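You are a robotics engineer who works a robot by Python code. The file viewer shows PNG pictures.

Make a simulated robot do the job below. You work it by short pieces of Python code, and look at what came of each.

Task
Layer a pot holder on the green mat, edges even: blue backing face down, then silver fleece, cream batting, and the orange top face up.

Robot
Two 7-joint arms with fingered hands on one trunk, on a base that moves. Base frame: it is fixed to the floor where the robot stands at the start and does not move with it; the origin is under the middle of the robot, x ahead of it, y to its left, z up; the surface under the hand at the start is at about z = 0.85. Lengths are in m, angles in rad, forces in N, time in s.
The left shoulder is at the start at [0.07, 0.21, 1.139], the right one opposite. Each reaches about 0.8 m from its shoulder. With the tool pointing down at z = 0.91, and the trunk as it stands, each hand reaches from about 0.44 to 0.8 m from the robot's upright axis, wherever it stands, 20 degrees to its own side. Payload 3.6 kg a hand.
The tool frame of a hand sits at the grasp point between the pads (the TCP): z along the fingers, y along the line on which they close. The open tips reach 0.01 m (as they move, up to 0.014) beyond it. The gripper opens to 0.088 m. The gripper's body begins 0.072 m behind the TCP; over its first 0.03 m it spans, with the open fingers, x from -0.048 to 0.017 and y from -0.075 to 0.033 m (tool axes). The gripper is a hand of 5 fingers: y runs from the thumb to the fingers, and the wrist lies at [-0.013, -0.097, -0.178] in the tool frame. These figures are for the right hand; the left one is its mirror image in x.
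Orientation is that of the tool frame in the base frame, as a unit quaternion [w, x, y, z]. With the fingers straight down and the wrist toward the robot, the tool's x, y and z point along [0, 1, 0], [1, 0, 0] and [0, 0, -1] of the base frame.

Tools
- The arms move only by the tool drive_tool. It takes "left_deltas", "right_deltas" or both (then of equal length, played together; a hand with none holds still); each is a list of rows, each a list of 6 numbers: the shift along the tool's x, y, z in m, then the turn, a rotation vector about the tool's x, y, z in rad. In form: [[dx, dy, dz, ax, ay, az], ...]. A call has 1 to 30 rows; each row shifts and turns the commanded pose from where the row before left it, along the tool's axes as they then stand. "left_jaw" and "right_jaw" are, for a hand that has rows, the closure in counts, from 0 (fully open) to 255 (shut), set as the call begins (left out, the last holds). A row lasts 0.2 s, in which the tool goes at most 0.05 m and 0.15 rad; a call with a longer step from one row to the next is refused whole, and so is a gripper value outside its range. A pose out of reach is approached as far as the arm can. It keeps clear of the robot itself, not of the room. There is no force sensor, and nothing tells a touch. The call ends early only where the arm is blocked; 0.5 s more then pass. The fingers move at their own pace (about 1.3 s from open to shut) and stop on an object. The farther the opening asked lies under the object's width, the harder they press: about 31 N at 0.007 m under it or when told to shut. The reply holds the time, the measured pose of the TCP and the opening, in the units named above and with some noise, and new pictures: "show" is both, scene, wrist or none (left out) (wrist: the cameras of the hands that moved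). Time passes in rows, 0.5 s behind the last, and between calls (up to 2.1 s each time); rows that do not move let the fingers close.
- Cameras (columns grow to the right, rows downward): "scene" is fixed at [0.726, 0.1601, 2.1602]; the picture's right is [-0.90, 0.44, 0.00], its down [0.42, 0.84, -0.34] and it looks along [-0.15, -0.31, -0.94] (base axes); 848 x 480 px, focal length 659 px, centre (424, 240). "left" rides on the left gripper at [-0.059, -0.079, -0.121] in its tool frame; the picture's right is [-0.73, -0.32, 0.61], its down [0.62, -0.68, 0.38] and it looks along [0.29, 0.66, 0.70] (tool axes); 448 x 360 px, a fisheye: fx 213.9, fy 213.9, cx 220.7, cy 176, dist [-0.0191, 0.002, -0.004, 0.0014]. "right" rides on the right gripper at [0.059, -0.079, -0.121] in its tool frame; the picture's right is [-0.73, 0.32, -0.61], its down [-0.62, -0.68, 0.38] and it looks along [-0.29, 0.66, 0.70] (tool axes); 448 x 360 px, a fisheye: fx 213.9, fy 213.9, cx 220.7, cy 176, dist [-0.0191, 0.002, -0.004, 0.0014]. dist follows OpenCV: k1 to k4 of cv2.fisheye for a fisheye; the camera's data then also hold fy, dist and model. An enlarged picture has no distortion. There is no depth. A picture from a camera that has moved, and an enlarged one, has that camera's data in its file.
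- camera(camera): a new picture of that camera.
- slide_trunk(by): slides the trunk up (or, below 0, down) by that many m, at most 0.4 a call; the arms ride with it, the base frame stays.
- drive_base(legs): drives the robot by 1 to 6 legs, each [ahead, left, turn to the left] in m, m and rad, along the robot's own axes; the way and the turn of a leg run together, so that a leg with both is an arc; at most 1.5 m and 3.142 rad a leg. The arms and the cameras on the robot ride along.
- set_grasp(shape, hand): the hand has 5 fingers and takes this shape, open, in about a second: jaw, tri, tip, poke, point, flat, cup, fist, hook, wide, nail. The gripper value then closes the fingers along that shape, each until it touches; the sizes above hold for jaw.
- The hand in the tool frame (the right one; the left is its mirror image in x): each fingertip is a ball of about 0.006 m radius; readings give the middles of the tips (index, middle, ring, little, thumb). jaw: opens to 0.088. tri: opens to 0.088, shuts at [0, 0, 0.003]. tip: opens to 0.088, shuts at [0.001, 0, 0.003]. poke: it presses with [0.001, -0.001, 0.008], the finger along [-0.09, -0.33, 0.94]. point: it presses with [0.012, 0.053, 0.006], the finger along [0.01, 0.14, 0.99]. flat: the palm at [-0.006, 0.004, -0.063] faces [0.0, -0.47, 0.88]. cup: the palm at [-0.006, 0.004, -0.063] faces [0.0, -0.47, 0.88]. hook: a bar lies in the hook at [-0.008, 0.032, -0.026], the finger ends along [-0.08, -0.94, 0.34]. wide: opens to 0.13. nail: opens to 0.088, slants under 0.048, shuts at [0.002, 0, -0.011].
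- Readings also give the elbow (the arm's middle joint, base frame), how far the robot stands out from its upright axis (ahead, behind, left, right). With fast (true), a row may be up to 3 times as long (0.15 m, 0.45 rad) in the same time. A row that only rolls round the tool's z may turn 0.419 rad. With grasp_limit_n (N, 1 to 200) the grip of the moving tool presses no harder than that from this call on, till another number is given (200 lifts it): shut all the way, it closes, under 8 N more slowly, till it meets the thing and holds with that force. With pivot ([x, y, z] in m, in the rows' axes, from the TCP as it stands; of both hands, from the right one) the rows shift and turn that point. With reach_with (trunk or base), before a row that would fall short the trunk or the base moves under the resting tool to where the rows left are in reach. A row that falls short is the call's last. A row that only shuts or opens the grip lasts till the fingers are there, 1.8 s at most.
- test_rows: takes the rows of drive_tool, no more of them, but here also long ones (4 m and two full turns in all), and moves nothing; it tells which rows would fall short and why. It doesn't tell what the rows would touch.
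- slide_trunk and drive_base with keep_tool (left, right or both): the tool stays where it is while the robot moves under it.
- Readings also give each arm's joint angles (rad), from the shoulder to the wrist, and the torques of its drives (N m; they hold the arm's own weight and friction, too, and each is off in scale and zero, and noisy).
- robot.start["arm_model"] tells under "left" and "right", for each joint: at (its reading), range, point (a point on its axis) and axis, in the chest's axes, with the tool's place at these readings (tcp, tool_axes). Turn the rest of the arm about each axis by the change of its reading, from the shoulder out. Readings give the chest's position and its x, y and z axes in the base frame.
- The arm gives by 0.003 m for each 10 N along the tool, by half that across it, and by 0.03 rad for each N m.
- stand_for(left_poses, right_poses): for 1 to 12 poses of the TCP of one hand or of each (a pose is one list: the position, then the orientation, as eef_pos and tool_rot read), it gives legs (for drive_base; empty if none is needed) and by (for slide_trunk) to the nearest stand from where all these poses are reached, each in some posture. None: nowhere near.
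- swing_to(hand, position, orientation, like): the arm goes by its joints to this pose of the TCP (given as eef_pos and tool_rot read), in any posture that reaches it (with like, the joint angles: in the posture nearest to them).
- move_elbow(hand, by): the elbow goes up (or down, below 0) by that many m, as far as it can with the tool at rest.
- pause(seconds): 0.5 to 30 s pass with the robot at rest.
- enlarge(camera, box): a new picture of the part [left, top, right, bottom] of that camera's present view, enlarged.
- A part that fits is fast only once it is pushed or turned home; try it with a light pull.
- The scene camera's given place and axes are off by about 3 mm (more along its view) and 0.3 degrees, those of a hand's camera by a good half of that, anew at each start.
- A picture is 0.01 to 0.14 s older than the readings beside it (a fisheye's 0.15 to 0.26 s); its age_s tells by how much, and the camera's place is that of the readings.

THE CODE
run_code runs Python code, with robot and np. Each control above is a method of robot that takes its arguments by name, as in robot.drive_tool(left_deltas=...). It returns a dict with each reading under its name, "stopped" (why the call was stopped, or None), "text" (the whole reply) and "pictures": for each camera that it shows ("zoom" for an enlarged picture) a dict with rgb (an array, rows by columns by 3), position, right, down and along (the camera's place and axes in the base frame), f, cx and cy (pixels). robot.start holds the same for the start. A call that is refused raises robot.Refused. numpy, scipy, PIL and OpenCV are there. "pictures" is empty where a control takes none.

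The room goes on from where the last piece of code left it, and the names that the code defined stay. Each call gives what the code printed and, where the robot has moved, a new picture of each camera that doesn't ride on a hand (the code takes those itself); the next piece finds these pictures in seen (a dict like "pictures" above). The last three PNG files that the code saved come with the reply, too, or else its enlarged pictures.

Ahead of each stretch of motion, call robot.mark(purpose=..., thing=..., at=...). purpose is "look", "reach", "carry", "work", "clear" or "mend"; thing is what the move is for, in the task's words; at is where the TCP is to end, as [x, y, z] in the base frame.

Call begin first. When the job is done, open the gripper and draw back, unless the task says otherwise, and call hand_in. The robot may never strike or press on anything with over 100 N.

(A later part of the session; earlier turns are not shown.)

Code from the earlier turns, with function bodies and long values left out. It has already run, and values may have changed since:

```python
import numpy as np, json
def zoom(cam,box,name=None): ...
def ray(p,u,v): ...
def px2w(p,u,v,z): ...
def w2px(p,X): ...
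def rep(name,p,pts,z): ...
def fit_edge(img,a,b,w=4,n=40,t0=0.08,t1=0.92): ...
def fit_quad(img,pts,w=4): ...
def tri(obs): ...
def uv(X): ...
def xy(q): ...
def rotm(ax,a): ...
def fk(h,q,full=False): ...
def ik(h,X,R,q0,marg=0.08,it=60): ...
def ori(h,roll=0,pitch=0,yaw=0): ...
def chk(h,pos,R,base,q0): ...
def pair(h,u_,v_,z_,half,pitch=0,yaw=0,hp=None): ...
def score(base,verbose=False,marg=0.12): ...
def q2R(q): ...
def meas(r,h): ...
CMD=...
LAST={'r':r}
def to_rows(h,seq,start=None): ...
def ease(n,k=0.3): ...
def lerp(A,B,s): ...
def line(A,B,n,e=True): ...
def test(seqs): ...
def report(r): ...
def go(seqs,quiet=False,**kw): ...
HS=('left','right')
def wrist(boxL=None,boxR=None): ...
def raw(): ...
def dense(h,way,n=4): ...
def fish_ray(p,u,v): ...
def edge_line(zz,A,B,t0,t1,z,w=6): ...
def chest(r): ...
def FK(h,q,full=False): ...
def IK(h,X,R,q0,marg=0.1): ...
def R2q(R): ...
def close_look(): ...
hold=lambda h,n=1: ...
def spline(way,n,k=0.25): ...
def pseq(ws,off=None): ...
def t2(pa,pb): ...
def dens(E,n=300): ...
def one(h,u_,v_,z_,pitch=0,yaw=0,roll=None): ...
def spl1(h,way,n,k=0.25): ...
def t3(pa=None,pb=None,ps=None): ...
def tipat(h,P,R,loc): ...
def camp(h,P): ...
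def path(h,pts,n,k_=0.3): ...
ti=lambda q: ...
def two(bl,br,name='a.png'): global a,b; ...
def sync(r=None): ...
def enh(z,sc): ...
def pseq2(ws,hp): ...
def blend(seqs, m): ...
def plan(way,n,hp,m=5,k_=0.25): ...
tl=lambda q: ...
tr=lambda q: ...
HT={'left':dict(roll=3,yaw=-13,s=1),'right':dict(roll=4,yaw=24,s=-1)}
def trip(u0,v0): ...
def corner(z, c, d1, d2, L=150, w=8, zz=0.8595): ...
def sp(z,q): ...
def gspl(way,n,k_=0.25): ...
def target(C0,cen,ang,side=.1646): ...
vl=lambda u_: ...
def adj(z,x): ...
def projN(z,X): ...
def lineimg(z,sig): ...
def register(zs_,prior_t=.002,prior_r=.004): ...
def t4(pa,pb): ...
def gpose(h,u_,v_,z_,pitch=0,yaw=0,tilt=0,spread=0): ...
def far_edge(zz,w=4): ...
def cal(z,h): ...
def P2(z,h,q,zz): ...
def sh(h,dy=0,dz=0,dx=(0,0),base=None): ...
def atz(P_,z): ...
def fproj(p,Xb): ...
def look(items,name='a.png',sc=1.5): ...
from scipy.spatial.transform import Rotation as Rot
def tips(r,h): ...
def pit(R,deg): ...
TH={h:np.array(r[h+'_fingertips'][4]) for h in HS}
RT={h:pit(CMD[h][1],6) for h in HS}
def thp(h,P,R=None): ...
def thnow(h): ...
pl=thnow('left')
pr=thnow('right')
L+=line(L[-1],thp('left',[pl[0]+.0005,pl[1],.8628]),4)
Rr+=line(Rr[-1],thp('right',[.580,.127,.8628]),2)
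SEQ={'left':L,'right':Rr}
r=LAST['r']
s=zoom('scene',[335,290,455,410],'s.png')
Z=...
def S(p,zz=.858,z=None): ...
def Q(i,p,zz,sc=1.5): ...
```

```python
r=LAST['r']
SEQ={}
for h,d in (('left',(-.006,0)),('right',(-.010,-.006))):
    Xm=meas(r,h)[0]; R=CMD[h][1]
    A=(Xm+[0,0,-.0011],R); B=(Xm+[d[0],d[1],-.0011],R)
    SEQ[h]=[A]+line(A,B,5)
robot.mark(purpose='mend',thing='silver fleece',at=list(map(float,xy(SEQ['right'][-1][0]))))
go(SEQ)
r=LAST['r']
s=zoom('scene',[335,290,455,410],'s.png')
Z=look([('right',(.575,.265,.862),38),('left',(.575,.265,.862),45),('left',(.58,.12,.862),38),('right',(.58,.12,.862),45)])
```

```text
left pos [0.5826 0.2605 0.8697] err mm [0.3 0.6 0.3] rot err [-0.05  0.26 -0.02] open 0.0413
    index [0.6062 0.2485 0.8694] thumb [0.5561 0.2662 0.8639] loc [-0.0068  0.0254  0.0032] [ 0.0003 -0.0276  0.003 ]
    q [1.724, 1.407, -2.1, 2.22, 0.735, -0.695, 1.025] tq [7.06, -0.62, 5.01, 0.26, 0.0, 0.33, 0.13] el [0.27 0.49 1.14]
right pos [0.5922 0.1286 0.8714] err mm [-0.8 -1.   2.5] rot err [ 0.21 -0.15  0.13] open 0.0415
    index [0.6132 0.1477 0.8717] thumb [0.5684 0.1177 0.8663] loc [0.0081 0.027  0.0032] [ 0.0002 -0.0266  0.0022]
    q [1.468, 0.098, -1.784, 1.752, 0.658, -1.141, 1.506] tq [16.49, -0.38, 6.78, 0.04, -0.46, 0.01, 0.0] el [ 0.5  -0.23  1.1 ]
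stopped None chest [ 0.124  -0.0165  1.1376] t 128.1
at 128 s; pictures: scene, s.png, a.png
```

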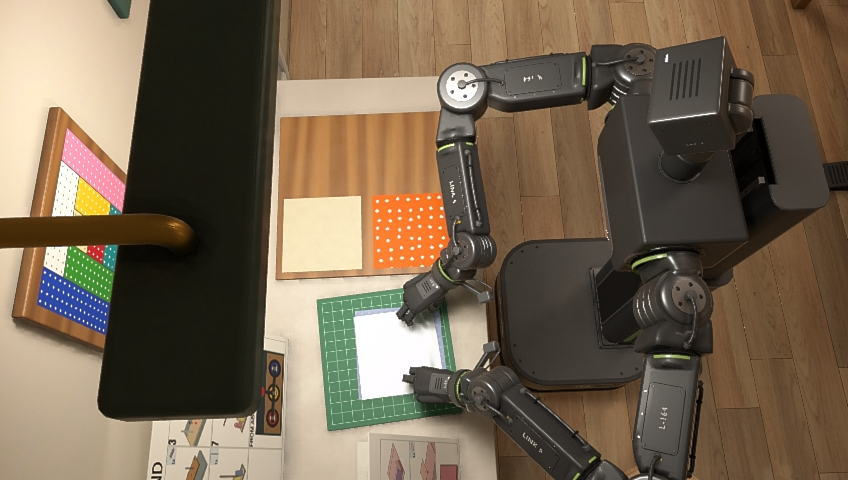

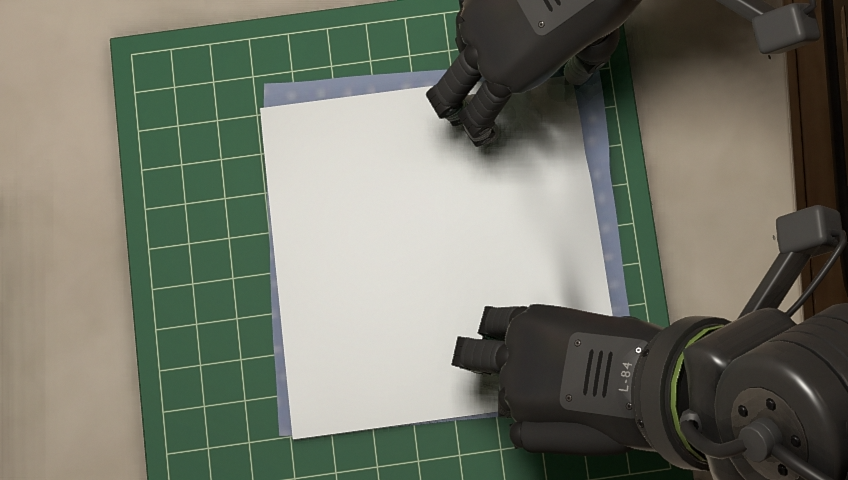

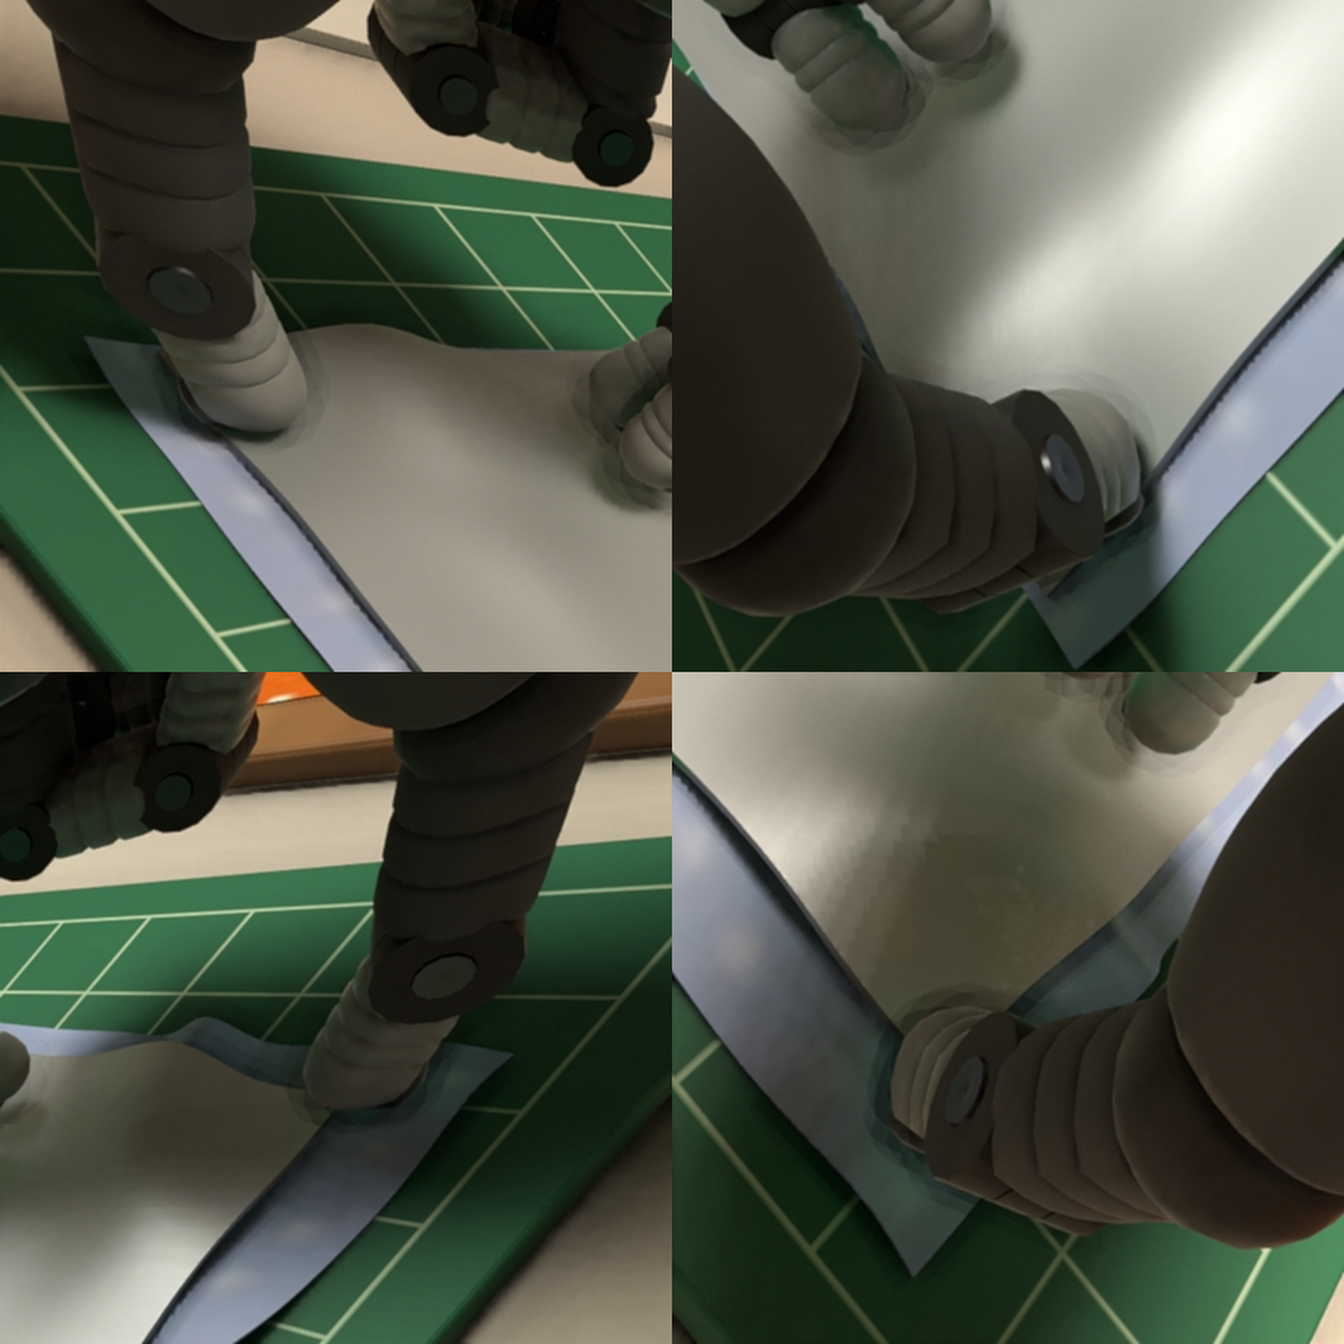

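```python
r=LAST['r']
TH={h:np.array(r[h+'_fingertips'][4]) for h in HS}
RT={h:CMD[h][1] for h in HS}
bias=np.array([-.0008,-.001,.0025])
p0=thnow('right')
P=lambda u,v,z: thp('right',np.array([u,v,z])-bias)
Rr=[P(.5695,.1185,.8695),P(.576,.124,.870),P(.5785,.126,.868),P(.5785,.126,.8638),P(.5785,.126,.8636)]
Rr+=line(Rr[-1],P(.5695,.1210,.8636),5)
A=CMD['left']; B=(A[0]+[0,0,-.0006],A[1])
SEQ={'left':[B]*len(Rr),'right':Rr}
robot.mark(purpose='mend',thing='silver fleece',at=list(map(float,xy(SEQ['right'][-1][0]))))
go(SEQ)
r=LAST['r']
s=zoom('scene',[335,290,455,410],'s.png')
Z=look([('right',(.575,.265,.862),38),('left',(.575,.265,.862),45),('left',(.58,.12,.862),38),('right',(.58,.12,.862),45)])
```

```text
left pos [0.582  0.2606 0.8694] err mm [-0.3  0.7  0.6] rot err [-0.07  0.42  0.07] open 0.0402
    index [0.6056 0.2487 0.8691] thumb [0.5558 0.2656 0.8636] loc [-0.0068  0.0254  0.0032] [-0.0003 -0.0271  0.0032]
    q [1.712, 1.4, -2.103, 2.215, 0.719, -0.686, 1.037] tq [6.6, -1.11, 4.62, 0.58, -0.02, 0.43, 0.15] el [0.27 0.49 1.13]
right pos [0.5935 0.1324 0.8704] err mm [-0.7 -0.4  4.4] rot err [ 0.21 -0.15  0.13] open 0.0411
    index [0.6144 0.1515 0.8707] thumb [0.5695 0.1215 0.866 ] loc [0.0081 0.027  0.0032] [ 0.0003 -0.0266  0.0016]
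    q [1.457, 0.084, -1.791, 1.726, 0.653, -1.129, 1.504] tq [14.34, -0.49, 4.74, 0.66, 0.11, -0.08, -0.08] el [ 0.5  -0.23  1.1 ]
stopped None chest [ 0.1229 -0.0177  1.1403] t 130.7
at 131 s; pictures: scene, s.png, a.png
```

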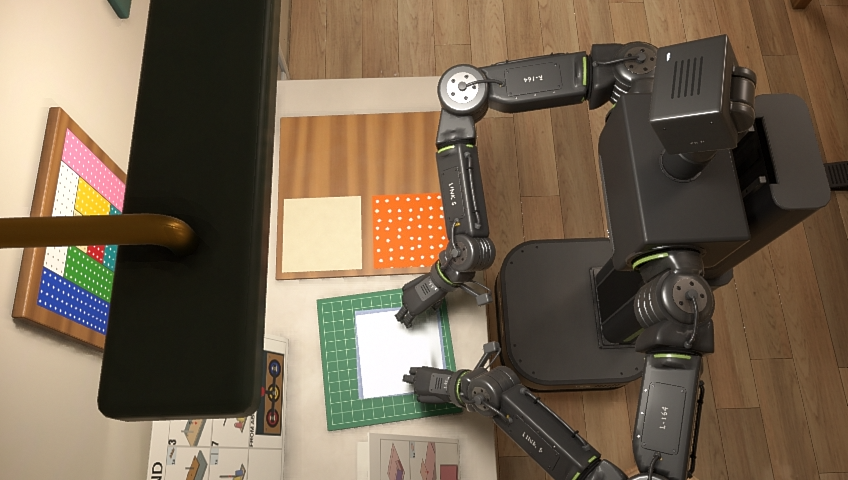

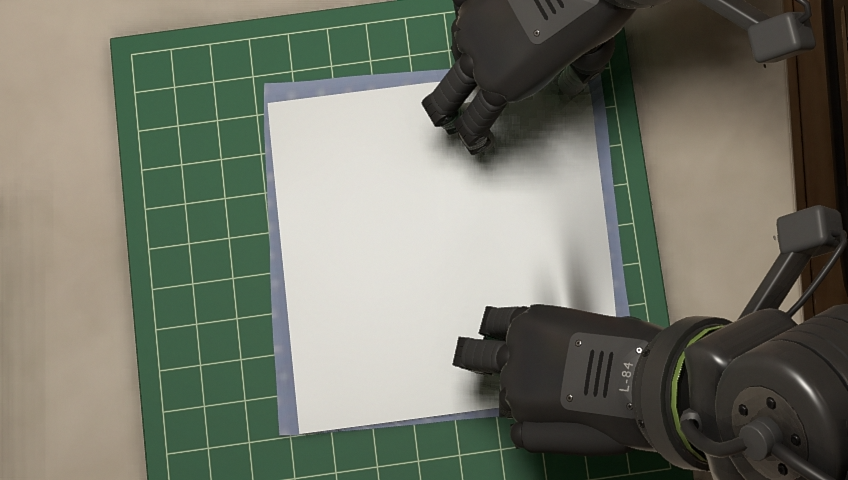

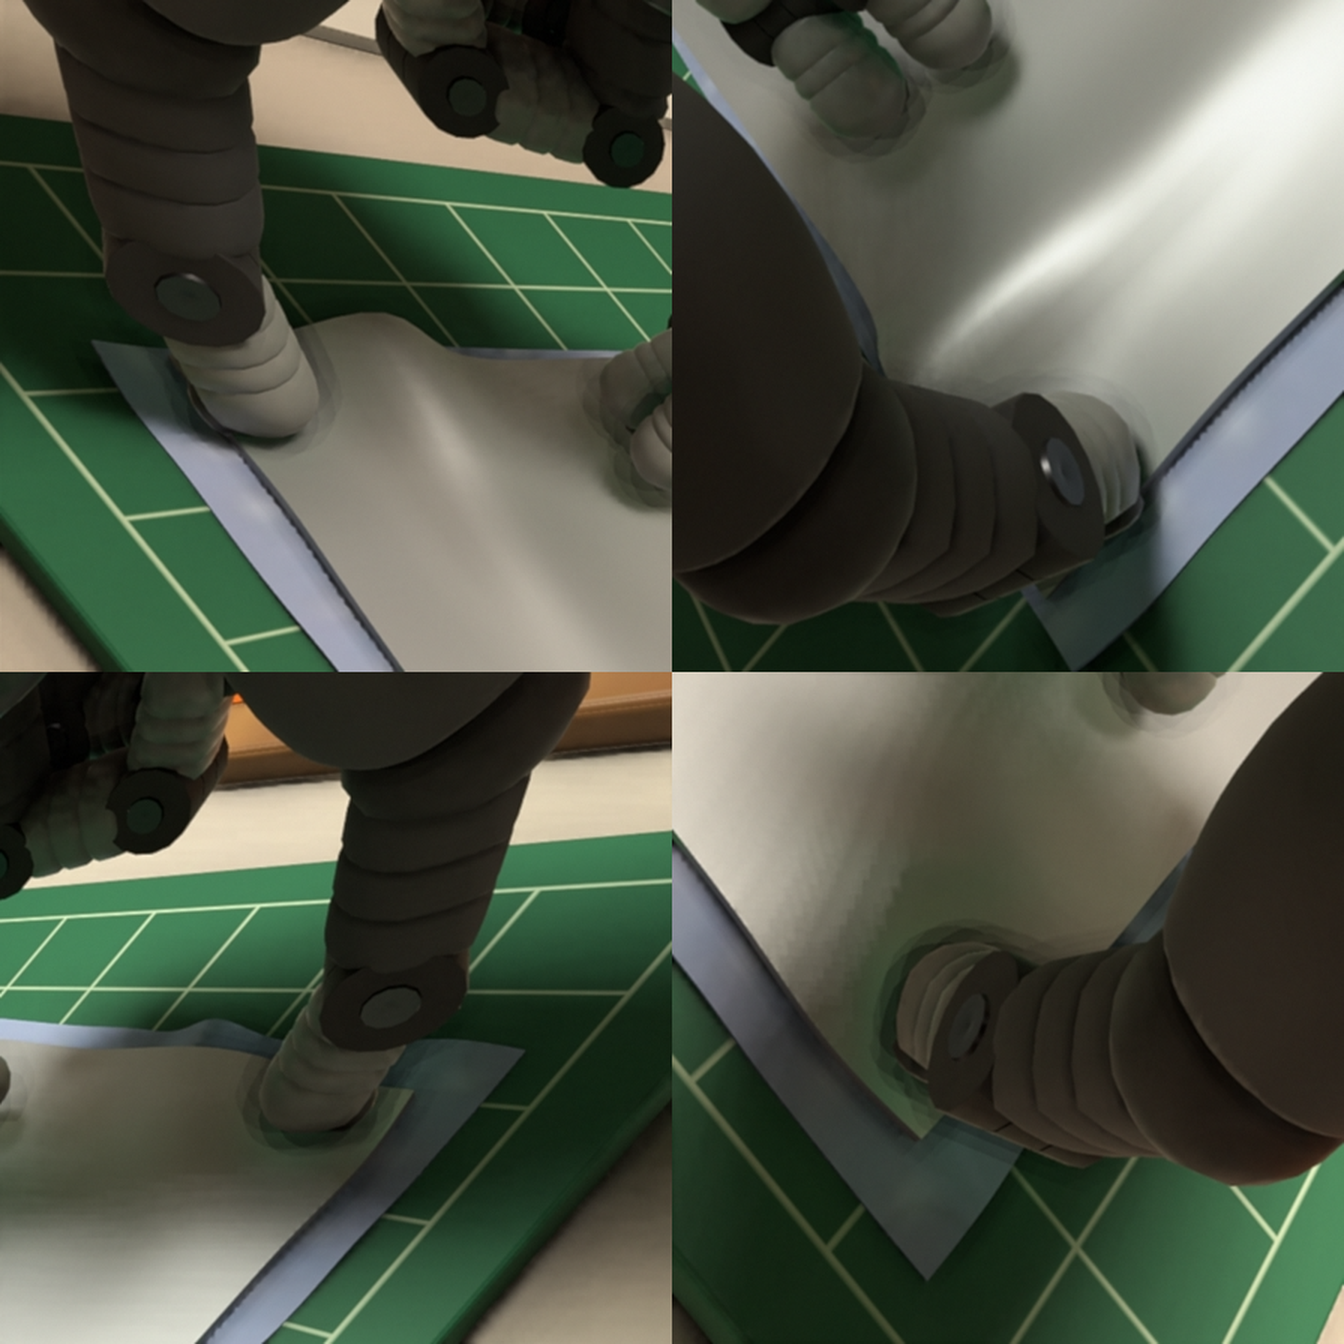

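```python
for nm,p,zz in [('sFR',(268,103),.858),('sFL',(299,433),.858),('bFR',(264,83),.856),('bFL',(278,435),.856),('s r edge',(430,83),.858),('s l edge',(497,408),.858),('s near',(592,100),.858),('s near2',(608,230),.858),('s near3',(615,315),.858),('b near',(608,130),.856),('b near2',(629,318),.856)]:
    print(nm,S(p,zz))
print('sNR',Q(2,(412,1091),.858),Q(3,(921,1138),.858))
print('bNR',Q(2,(524,1050),.856),Q(3,(927,1280),.856))
print('bNL',Q(0,(93,340),.857),Q(1,(1073,668),.857))
print('s near edge left', Q(0,(245,455),.858),Q(0,(395,660),.858),Q(1,(1160,475),.858),Q(1,(1340,280),.858))
```

```text
sFR [0.7234 0.1233 0.858 ]
sFL [0.71   0.2869 0.858 ]
bFR [0.7255 0.1124 0.856 ]
bFL [0.7204 0.2871 0.856 ]
s r edge [0.6415 0.1167 0.858 ]
s l edge [0.614  0.2793 0.858 ]
s near [0.5601 0.1291 0.858 ]
s near2 [0.5556 0.1952 0.858 ]
s near3 [0.5544 0.2372 0.858 ]
b near [0.5528 0.1444 0.856 ]
b near2 [0.5476 0.2386 0.856 ]
sNR [0.5614 0.1157 0.858 ] [0.5613 0.1146 0.858 ]
bNR [0.555  0.1048 0.856 ] [0.5549 0.1042 0.856 ]
bNL [0.5431 0.2805 0.857 ] [0.5431 0.28   0.857 ]
s near edge left [0.5511 0.2598 0.858 ] [0.5527 0.2247 0.858 ] [0.5504 0.2619 0.858 ] [0.552 0.236 0.858]
at 131 s; pictures: none, as the robot has not moved
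```

```python
Rr=[P(.5700,.1215,.8695)]
Rr+=line(Rr[-1],P(.672,.170,.874),5)
Rr+=[P(.675,.171,.868),P(.675,.171,.8640),P(.675,.171,.8636)]
Rr+=line(Rr[-1],P(.6755,.1660,.8636),4)
SEQ={'right':Rr}
t=test(SEQ)
if 'every row' in t['text']:
    robot.mark(purpose='mend',thing='silver fleece',at=list(map(float,xy(SEQ['right'][-1][0]))))
    go(SEQ)
    r=LAST['r']
    s=zoom('scene',[335,290,455,410],'s.png')
    Z=look([('right',(.575,.265,.862),38),('left',(.6,.2,.862),90),('left',(.58,.12,.862),38),('right',(.70,.2,.862),90)])
```

```text
every row is in reach
right fingertips at the last pose, as now bent (base frame): [[0.739, -0.111, 0.869], [0.738, -0.126, 0.868], [0.702, -0.144, 0.912], [0.7, -0.155, 0.917], [0.685, -0.119, 0.864]]
left pos [0.5806 0.2595 0.8695] err mm [-1.8 -0.5  0.7] rot err [-0.07  0.42  0.07] open 0.0401
    index [0.6042 0.2475 0.8692] thumb [0.5548 0.2652 0.865 ] loc [-0.0068  0.0254  0.0032] [ 0.0005 -0.0267  0.0019]
    q [1.716, 1.401, -2.101, 2.217, 0.724, -0.691, 1.031] tq [7.51, -2.17, 4.68, 0.35, 0.04, 0.37, 0.09] el [0.27 0.49 1.14]
right pos [0.6979 0.1772 0.8708] err mm [-2.3 -0.7  4.8] rot err [ 0.26 -0.03 -0.03] open 0.0412
    index [0.7189 0.1963 0.8711] thumb [0.6736 0.1685 0.8659] loc [0.0081 0.027  0.0032] [ 0.0023 -0.026   0.0023]
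    q [1.367, -0.131, -1.634, 1.103, 0.798, -0.927, 1.072] tq [16.32, 0.42, 3.87, -0.35, -0.36, -0.32, -0.2] el [ 0.49 -0.16  1.08]
stopped None chest [ 0.1227 -0.0162  1.1383] t 133.9
at 134 s; pictures: scene, s.png, a.png
```

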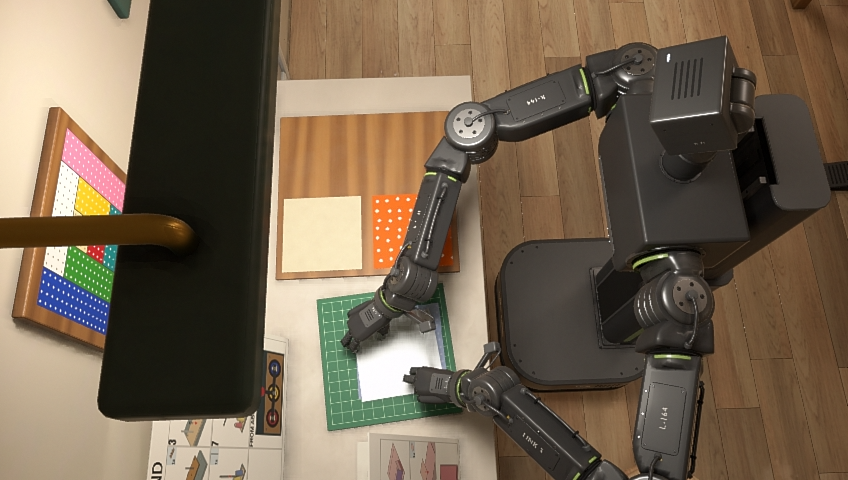

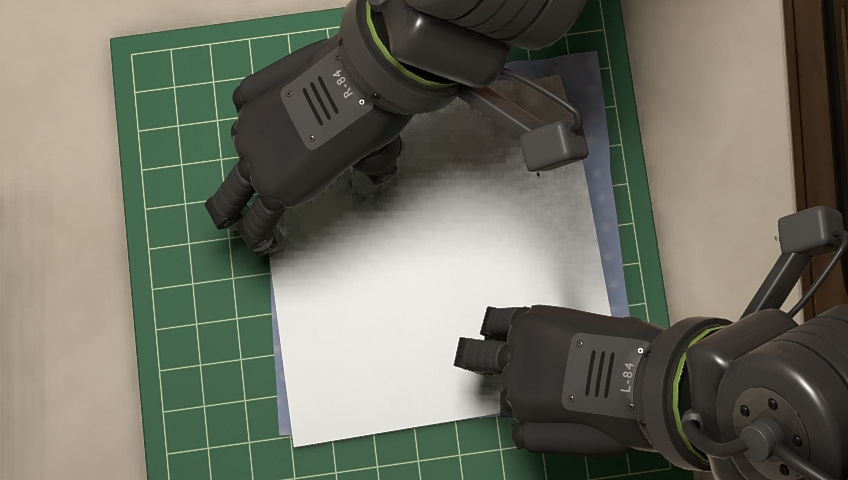

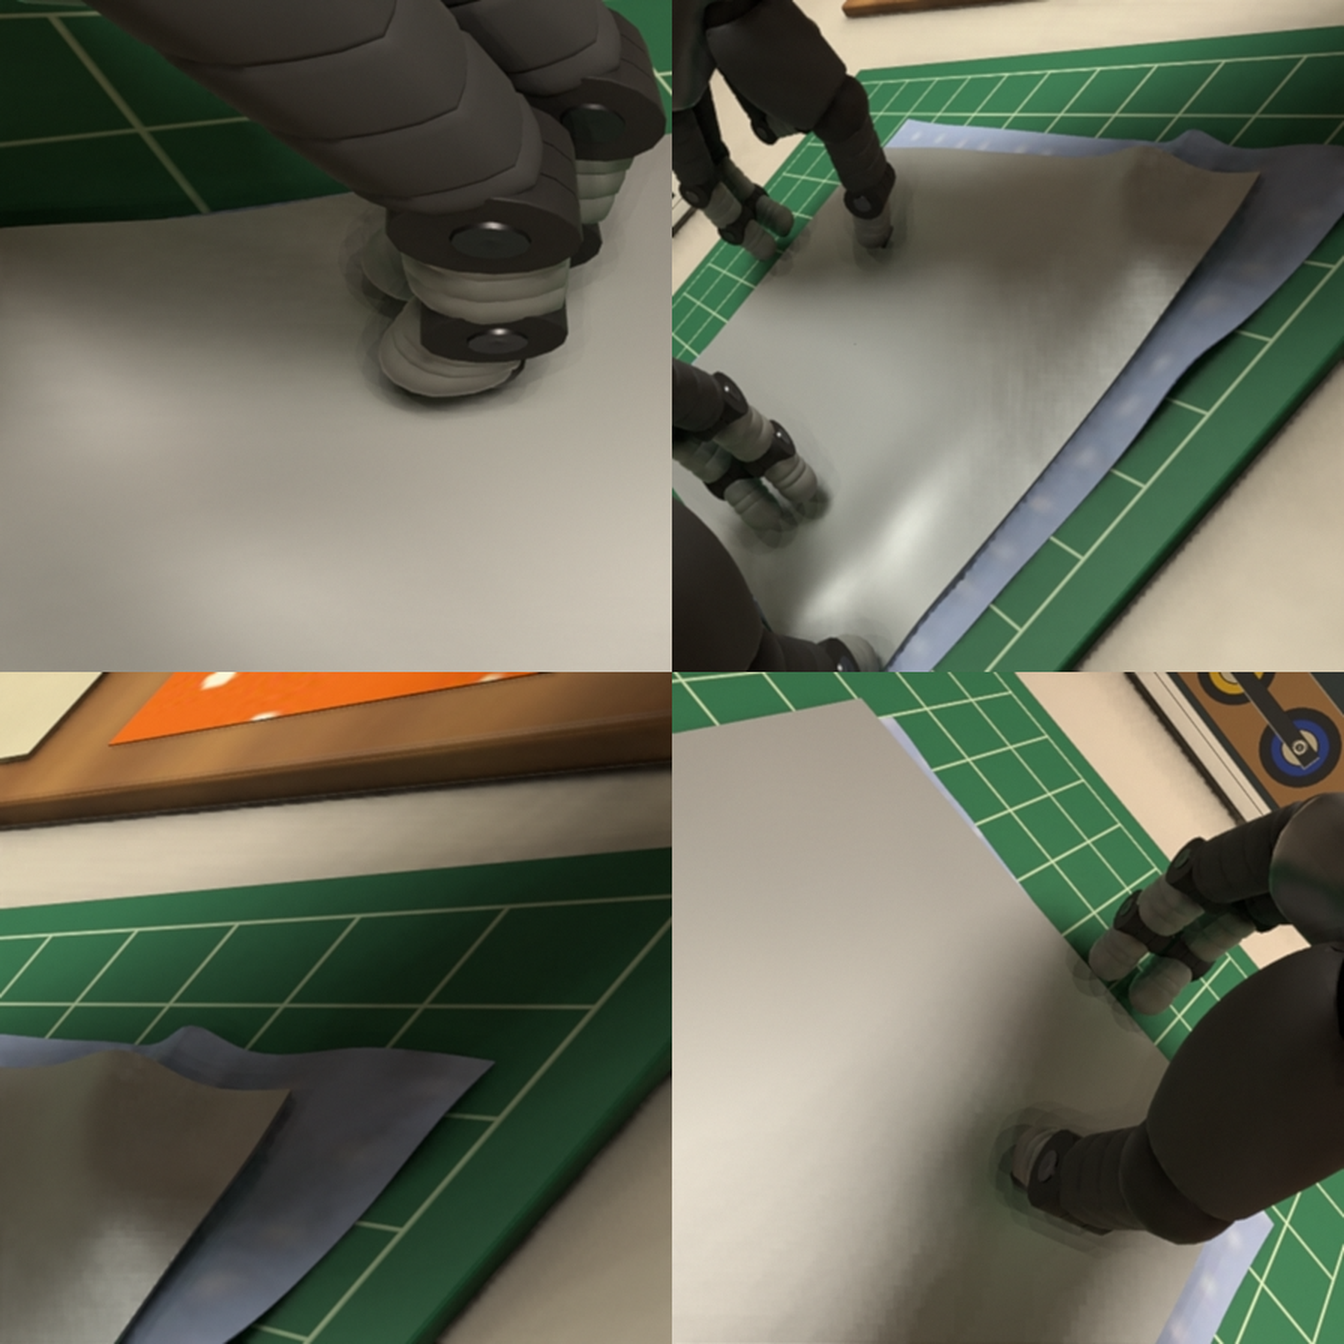

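```python
for nm,p,zz in [('sFL',(294,446),.858),('far',(271,262),.858),('bFL',(278,435),.856),('s l edge',(499,414),.858),('sNR',(558,75),.859),('s near',(590,200),.858),('s near3',(611,315),.858),('bNR',(597,52),.856),('b near2',(628,318),.856)]:
    print(nm,S(p,zz))
print('sNR',Q(2,(291,1090),.858),Q(1,(1260,172),.858))
print('bNR',Q(2,(495,1062),.856))
print('bFR',Q(1,(908,120),.856))
print('sFL',Q(3,(861,699),.858),'far',Q(3,(1167,1058),.858), 'bFL',Q(3,(893,717),.856))
print('s right',Q(1,(890,148),.858),Q(1,(1080,157),.858),Q(3,(1172,1340),.858))
```

```text
sFL [0.7125 0.2929 0.858 ]
far [0.7227 0.2036 0.858 ]
bFL [0.7204 0.2871 0.856 ]
s l edge [0.6131 0.2822 0.858 ]
sNR [0.5767 0.1157 0.859 ]
s near [0.5638 0.1798 0.858 ]
s near3 [0.5564 0.2371 0.858 ]
bNR [0.5563 0.1038 0.856 ]
b near2 [0.5481 0.2386 0.856 ]
sNR [0.5759 0.1179 0.858 ] [0.576  0.1178 0.858 ]
bNR [0.556  0.1067 0.856 ]
bFR [0.7253 0.1163 0.856 ]
sFL [0.7093 0.2933 0.858 ] far [0.7251 0.1651 0.858 ] bFL [0.7171 0.288  0.856 ]
s right [0.7166 0.1327 0.858 ] [0.6261 0.1218 0.858 ] [0.6767 0.1213 0.858 ]
at 134 s; pictures: none, as the robot has not moved
```

```python
A=CMD['right']; B=(A[0]+[-.0059,-.0075,0],A[1])
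SEQ={'right':line(A,B,5)}
robot.mark(purpose='mend',thing='silver fleece',at=list(map(float,xy(SEQ['right'][-1][0]))))
go(SEQ)
r=LAST['r']
s=zoom('scene',[335,290,455,410],'s.png')
Z=look([('left',(.70,.12,.862),38),('left',(.6,.2,.862),90),('left',(.58,.12,.862),38),('right',(.70,.2,.862),90)])
```

```text
left pos [0.5809 0.2592 0.8691] err mm [-1.4 -0.8  0.3] rot err [-0.07  0.42  0.07] open 0.04
    index [0.6045 0.2472 0.8688] thumb [0.5552 0.2649 0.8646] loc [-0.0068  0.0254  0.0032] [ 0.0005 -0.0267  0.0019]
    q [1.716, 1.401, -2.101, 2.218, 0.723, -0.691, 1.033] tq [7.89, -0.9, 5.09, 0.33, -0.02, 0.34, 0.06] el [0.27 0.49 1.14]
right pos [0.6937 0.1701 0.8709] err mm [-0.6 -0.3  4.9] rot err [ 0.11 -0.1  -0.03] open 0.0415
    index [0.7147 0.1892 0.8712] thumb [0.6697 0.1576 0.8654] loc [0.0081 0.027  0.0032] [-0.0013 -0.0274  0.0025]
    q [1.367, -0.094, -1.634, 1.169, 0.778, -0.948, 1.098] tq [15.59, 0.01, 4.15, 0.4, -0.27, -0.2, -0.09] el [ 0.49 -0.17  1.08]
stopped None chest [ 0.1233 -0.0163  1.1382] t 135.5
at 136 s; pictures: scene, s.png, a.png
```

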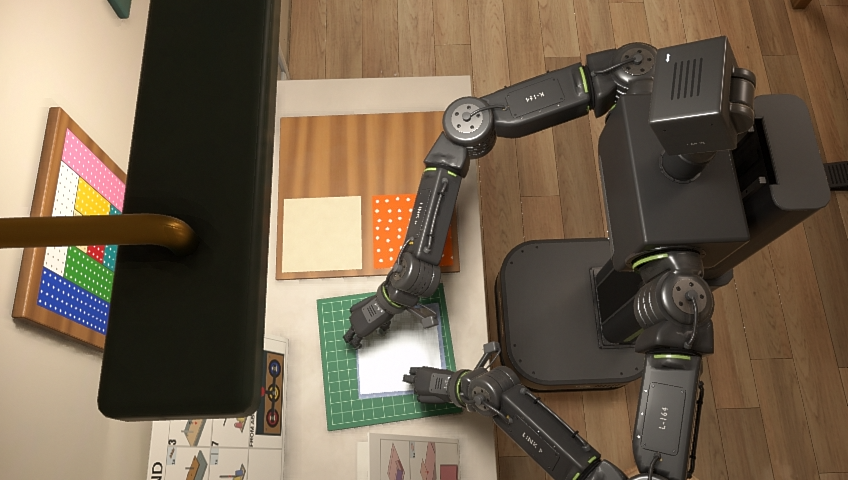

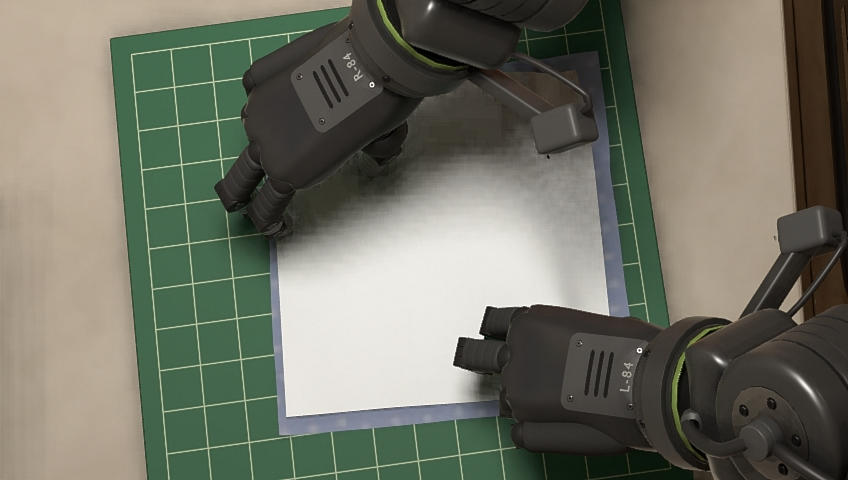

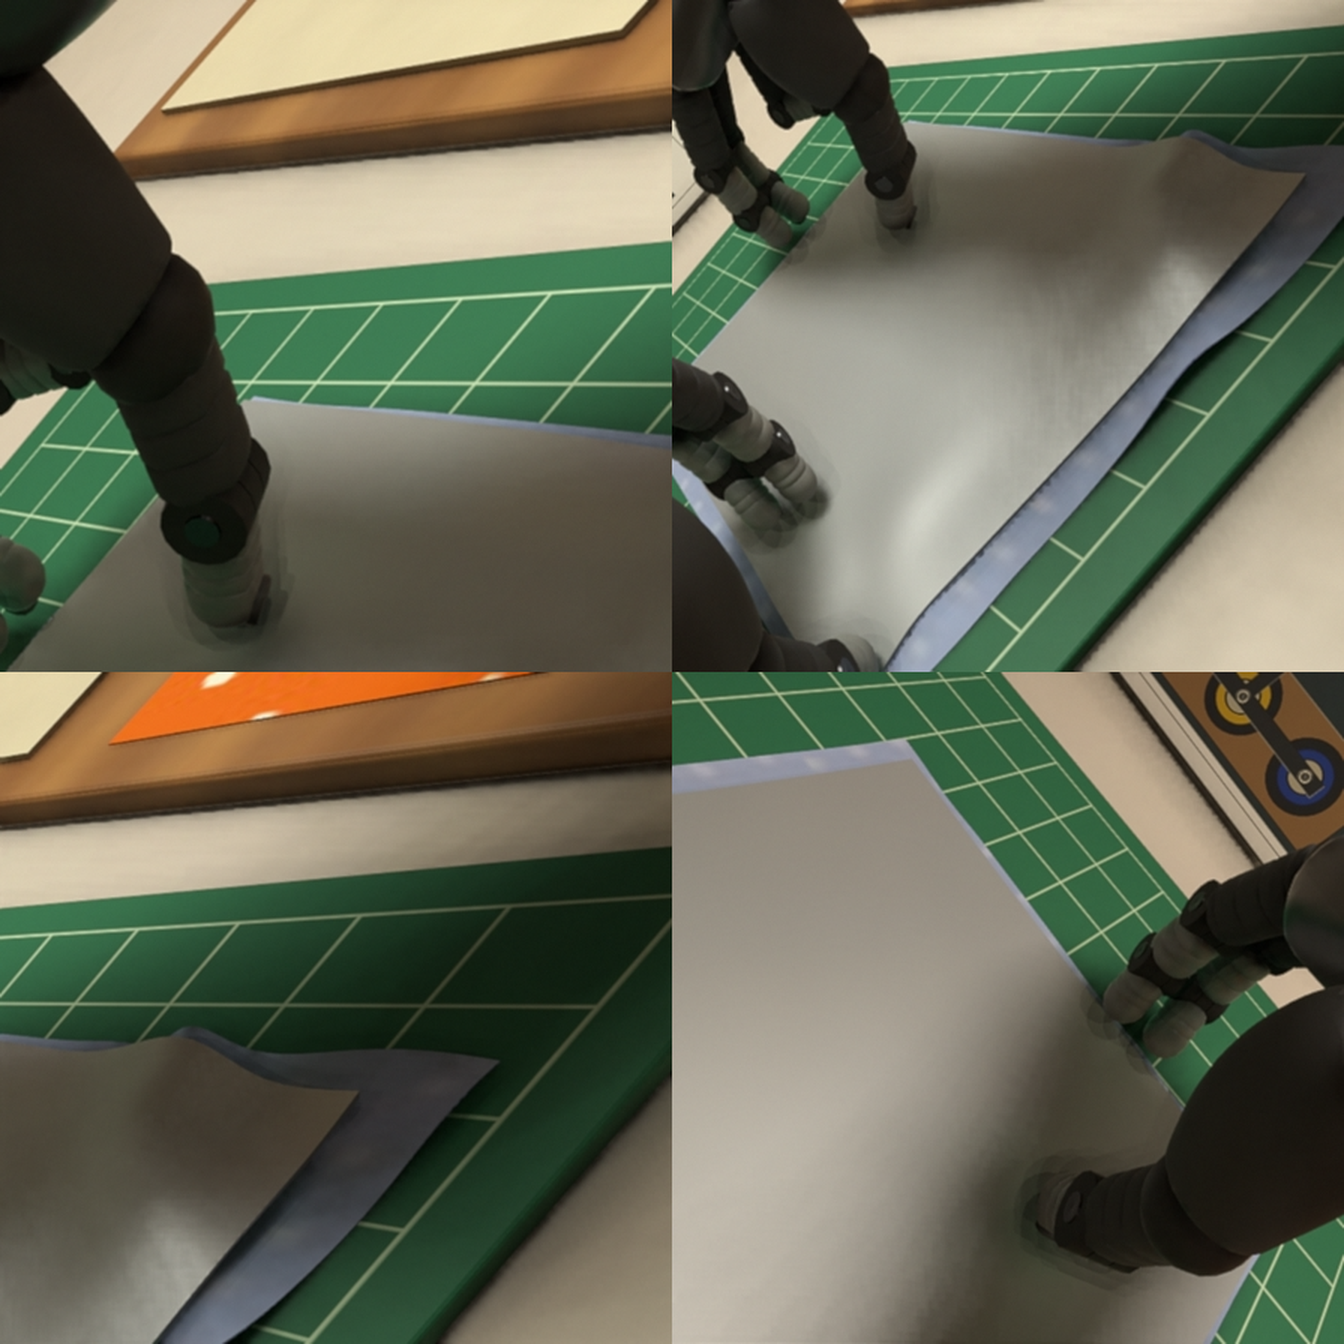

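```python
for nm,p,zz in [('sFL',(286,417),.858),('far',(276,245),.858),('bFL',(279,435),.856),('s l edge',(499,401),.858),('sNR',(576,71),.859),('s near',(597,200),.858),('s near3',(608,315),.858),('bNR',(597,52),.856),('b near2',(628,318),.856)]:
    print(nm,S(p,zz))
print('sNR',Q(2,(358,1092),.858),Q(1,(1305,174),.858))
print('bNR',Q(2,(499,1061),.856))
print('bFR',Q(0,(254,398),.856),'sFR',Q(0,(250,402),.858))
print('s right',Q(0,(671,447),.858),'b right',Q(0,(671,436),.856))
```

```text
sFL [0.7162 0.279  0.858 ]
far [0.7201 0.1953 0.858 ]
bFL [0.7199 0.2872 0.856 ]
s l edge [0.6129 0.276  0.858 ]
sNR [0.5675 0.114  0.859 ]
s near [0.5603 0.18   0.858 ]
s near3 [0.5579 0.237  0.858 ]
bNR [0.5563 0.1038 0.856 ]
b near2 [0.5481 0.2386 0.856 ]
sNR [0.5671 0.1164 0.858 ] [0.5671 0.1165 0.858 ]
bNR [0.5558 0.1064 0.856 ]
bFR [0.7238 0.1167 0.856 ] sFR [0.7202 0.1195 0.858 ]
s right [0.6213 0.1161 0.858 ] b right [0.6251 0.1125 0.856 ]
at 136 s; pictures: none, as the robot has not moved
```

```python
A=CMD['right']
Rr=[(A[0]+[0,.0012,0],A[1]),(A[0]+[0,.0018,.0012],A[1]),(A[0]+[0,.0018,.010],A[1])]
Rr+=[P(.660,.157,.888),P(.635,.147,.893),P(.605,.134,.893),P(.582,.126,.888),P(.5760,.1235,.877),P(.5755,.1230,.867),P(.5755,.1230,.8632),P(.5755,.1230,.8628)]
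Rr+=line(Rr[-1],P(.5690,.1200,.8628),4)
SEQ={'right':Rr}
t=test(SEQ)
if 'every row' in t['text']:
    robot.mark(purpose='mend',thing='silver fleece',at=list(map(float,xy(SEQ['right'][-1][0]))))
    go(SEQ)
    r=LAST['r']
    s=zoom('scene',[335,290,455,410],'s.png')
    Z=look([('right',(.575,.265,.862),38),('left',(.6,.2,.862),90),('left',(.58,.12,.862),38),('right',(.58,.12,.862),45)])
```

```text
every row is in reach
right fingertips at the last pose, as now bent (base frame): [[0.623, -0.11, 0.868], [0.622, -0.125, 0.866], [0.586, -0.143, 0.91], [0.585, -0.154, 0.916], [0.57, -0.12, 0.862]]
left pos [0.5825 0.2608 0.8698] err mm [0.1 0.9 1. ] rot err [-0.07  0.42  0.07] open 0.0397
    index [0.6061 0.2489 0.8695] thumb [0.5566 0.2665 0.8649] loc [-0.0068  0.0254  0.0032] [ 0.0004 -0.0268  0.0023]
    q [1.719, 1.403, -2.101, 2.218, 0.731, -0.693, 1.026] tq [6.09, -1.02, 3.9, 0.14, -0.06, 0.29, 0.1] el [0.27 0.49 1.14]
right pos [0.5939 0.1313 0.8694] err mm [ 0.2 -0.6  4.2] rot err [ 0.03 -0.31 -0.05] open 0.0394
    index [0.6149 0.1503 0.8697] thumb [0.5724 0.1212 0.8649] loc [0.0081 0.027  0.0032] [-0.0001 -0.0241  0.0019]
    q [1.358, 0.103, -1.682, 1.728, 0.609, -1.197, 1.403] tq [12.93, -1.11, 3.88, 1.21, 0.47, -0.09, -0.07] el [ 0.49 -0.23  1.07]
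stopped None chest [ 0.1247 -0.018   1.1367] t 139.1
at 139 s; pictures: scene, s.png, a.png
```

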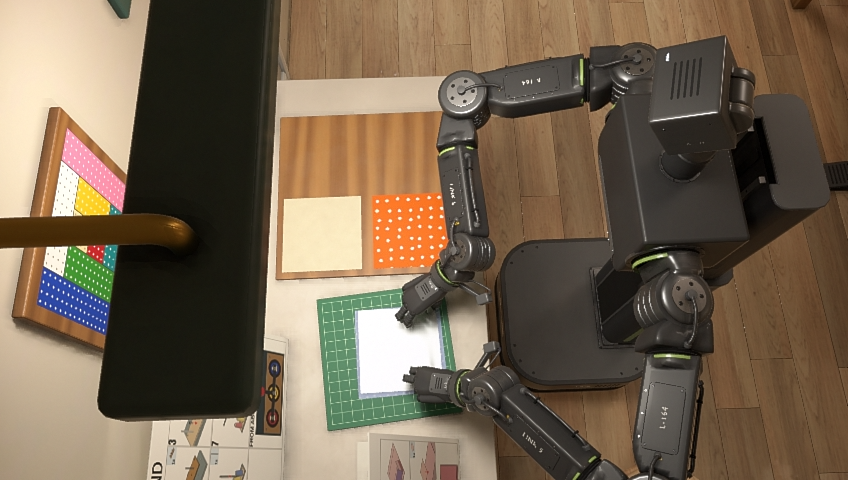

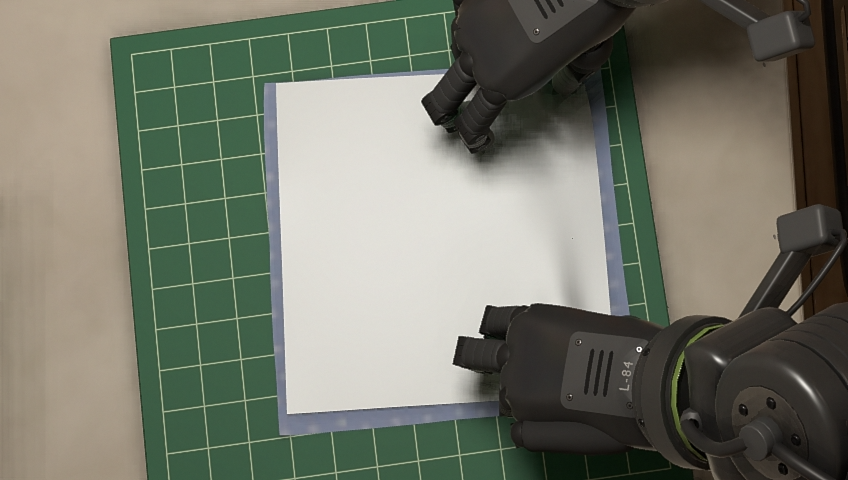

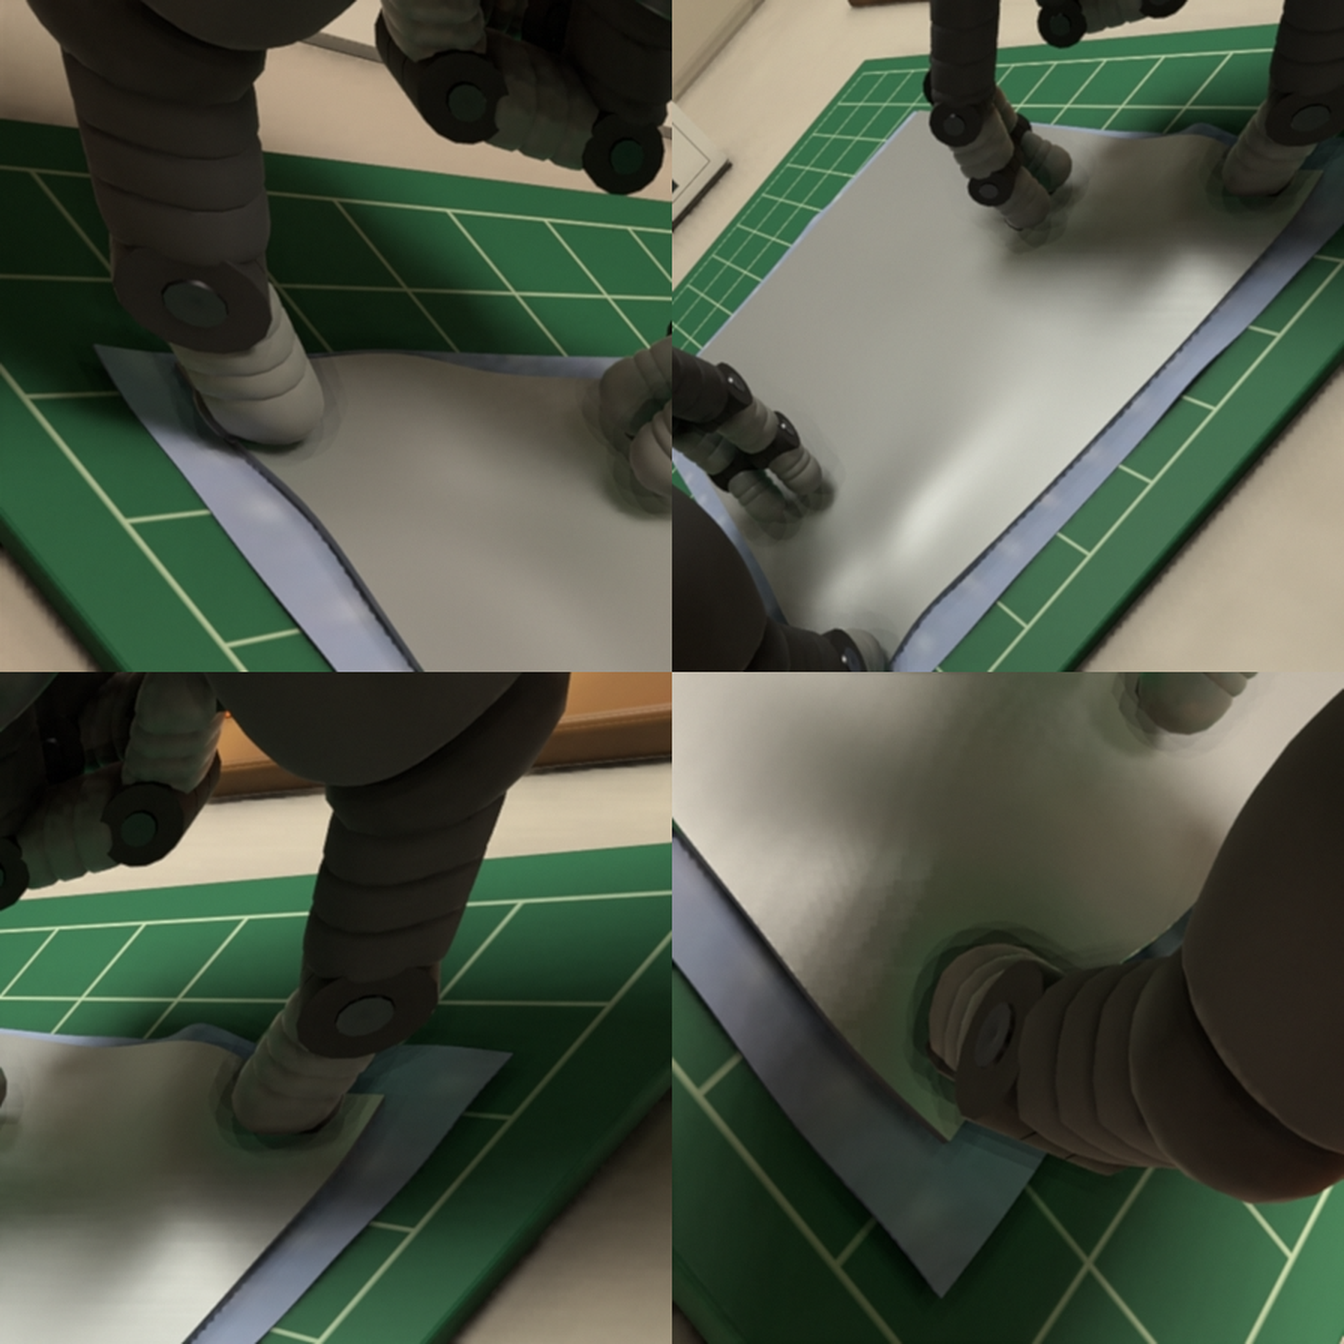

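```python
for nm,p,zz in [('sFR',(276,83),.858),('sFL',(287,414),.858),('bFR',(264,83),.856),('bFL',(279,435),.856),('s l edge',(499,401),.858),('s r edge',(440,73),.858),('s near',(593,130),.858),('s near3',(610,315),.858),('b near',(608,130),.856),('b near2',(629,318),.856)]:
    print(nm,S(p,zz))
print('sNR',Q(2,(383,1096),.858),Q(3,(949,1141),.858))
print('bNR',Q(2,(512,1053),.856),Q(3,(941,1297),.856))
print('bNL',Q(0,(95,345),.857))
```

```text
sFR [0.7193 0.1132 0.858 ]
sFL [0.7157 0.2776 0.858 ]
bFR [0.7255 0.1124 0.856 ]
bFL [0.7199 0.2872 0.856 ]
s l edge [0.6129 0.276  0.858 ]
s r edge [0.6363 0.1117 0.858 ]
s near [0.5604 0.1445 0.858 ]
s near3 [0.5569 0.2371 0.858 ]
b near [0.5528 0.1444 0.856 ]
b near2 [0.5476 0.2386 0.856 ]
sNR [0.5638 0.116  0.858 ] [0.5638 0.1122 0.858 ]
bNR [0.5556 0.1043 0.856 ] [0.5554 0.1019 0.856 ]
bNL [0.5431 0.2787 0.857 ]
at 139 s; pictures: none, as the robot has not moved
```

```python
SEQ={}
for h in HS:
    X,R=CMD[h]
    SEQ[h]=[(X+[0,0,.003],R),(X+[0,0,.012],R),(X+[.002,-.003,.028],R),(X+[.010,-.016,.044],R),(X+[.022,-.040,.054],R)]
robot.mark(purpose='clear',thing='silver fleece',at=list(map(float,xy(SEQ['right'][-1][0]))))
go(SEQ)
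s=zoom('scene',[335,290,455,410],'s.png')
sb=zoom('scene',[270,185,450,285],'sb.png')
print(HT)
for h in HS: print(pair(h,.736,-.0566,.888,.062,0,0,HT))
```

```text
left pos [0.6033 0.2186 0.9225] err mm [-1.  -1.4 -0.3] rot err [-0.06  0.42 -0.03] open 0.0404
    index [0.6269 0.2065 0.9222] thumb [0.5775 0.2242 0.9176] loc [-0.0068  0.0254  0.0032] [ 0.0004 -0.0268  0.0023]
    q [1.81, 1.279, -2.021, 2.238, 0.864, -0.836, 1.066] tq [11.62, -1.55, 6.94, -0.53, -0.36, 0.45, 0.14] el [0.3  0.48 1.15]
right pos [0.6147 0.0906 0.9206] err mm [-1.  -1.2  1.4] rot err [ 0.14 -0.35 -0.05] open 0.0426
    index [0.6357 0.1097 0.921 ] thumb [0.5893 0.0796 0.9145] loc [0.0081 0.027  0.0032] [ 0.0006 -0.0282  0.003 ]
    q [1.452, 0.237, -1.616, 1.82, 0.735, -1.197, 1.319] tq [17.46, -1.05, 7.1, 0.43, -0.43, 0.02, -0.01] el [ 0.49 -0.27  1.1 ]
stopped None chest [ 0.1246 -0.018   1.1405] t 140.7
{'left': {'roll': 3, 'yaw': -13, 's': 1}, 'right': {'roll': 4, 'yaw': 24, 's': -1}}
(array([0.736 , 0.0054, 0.888 ]), array([[ 0.2246,  0.9744, -0.0118],
       [ 0.973 , -0.225 , -0.051 ],
       [-0.0523,  0.    , -0.9986]]))
(array([ 0.736 , -0.1186,  0.888 ]), array([[-0.4057,  0.9135, -0.0284],
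       [ 0.9113,  0.4067,  0.0637],
       [ 0.0698,  0.    , -0.9976]]))
at 141 s; pictures: scene, s.png, sb.png
```

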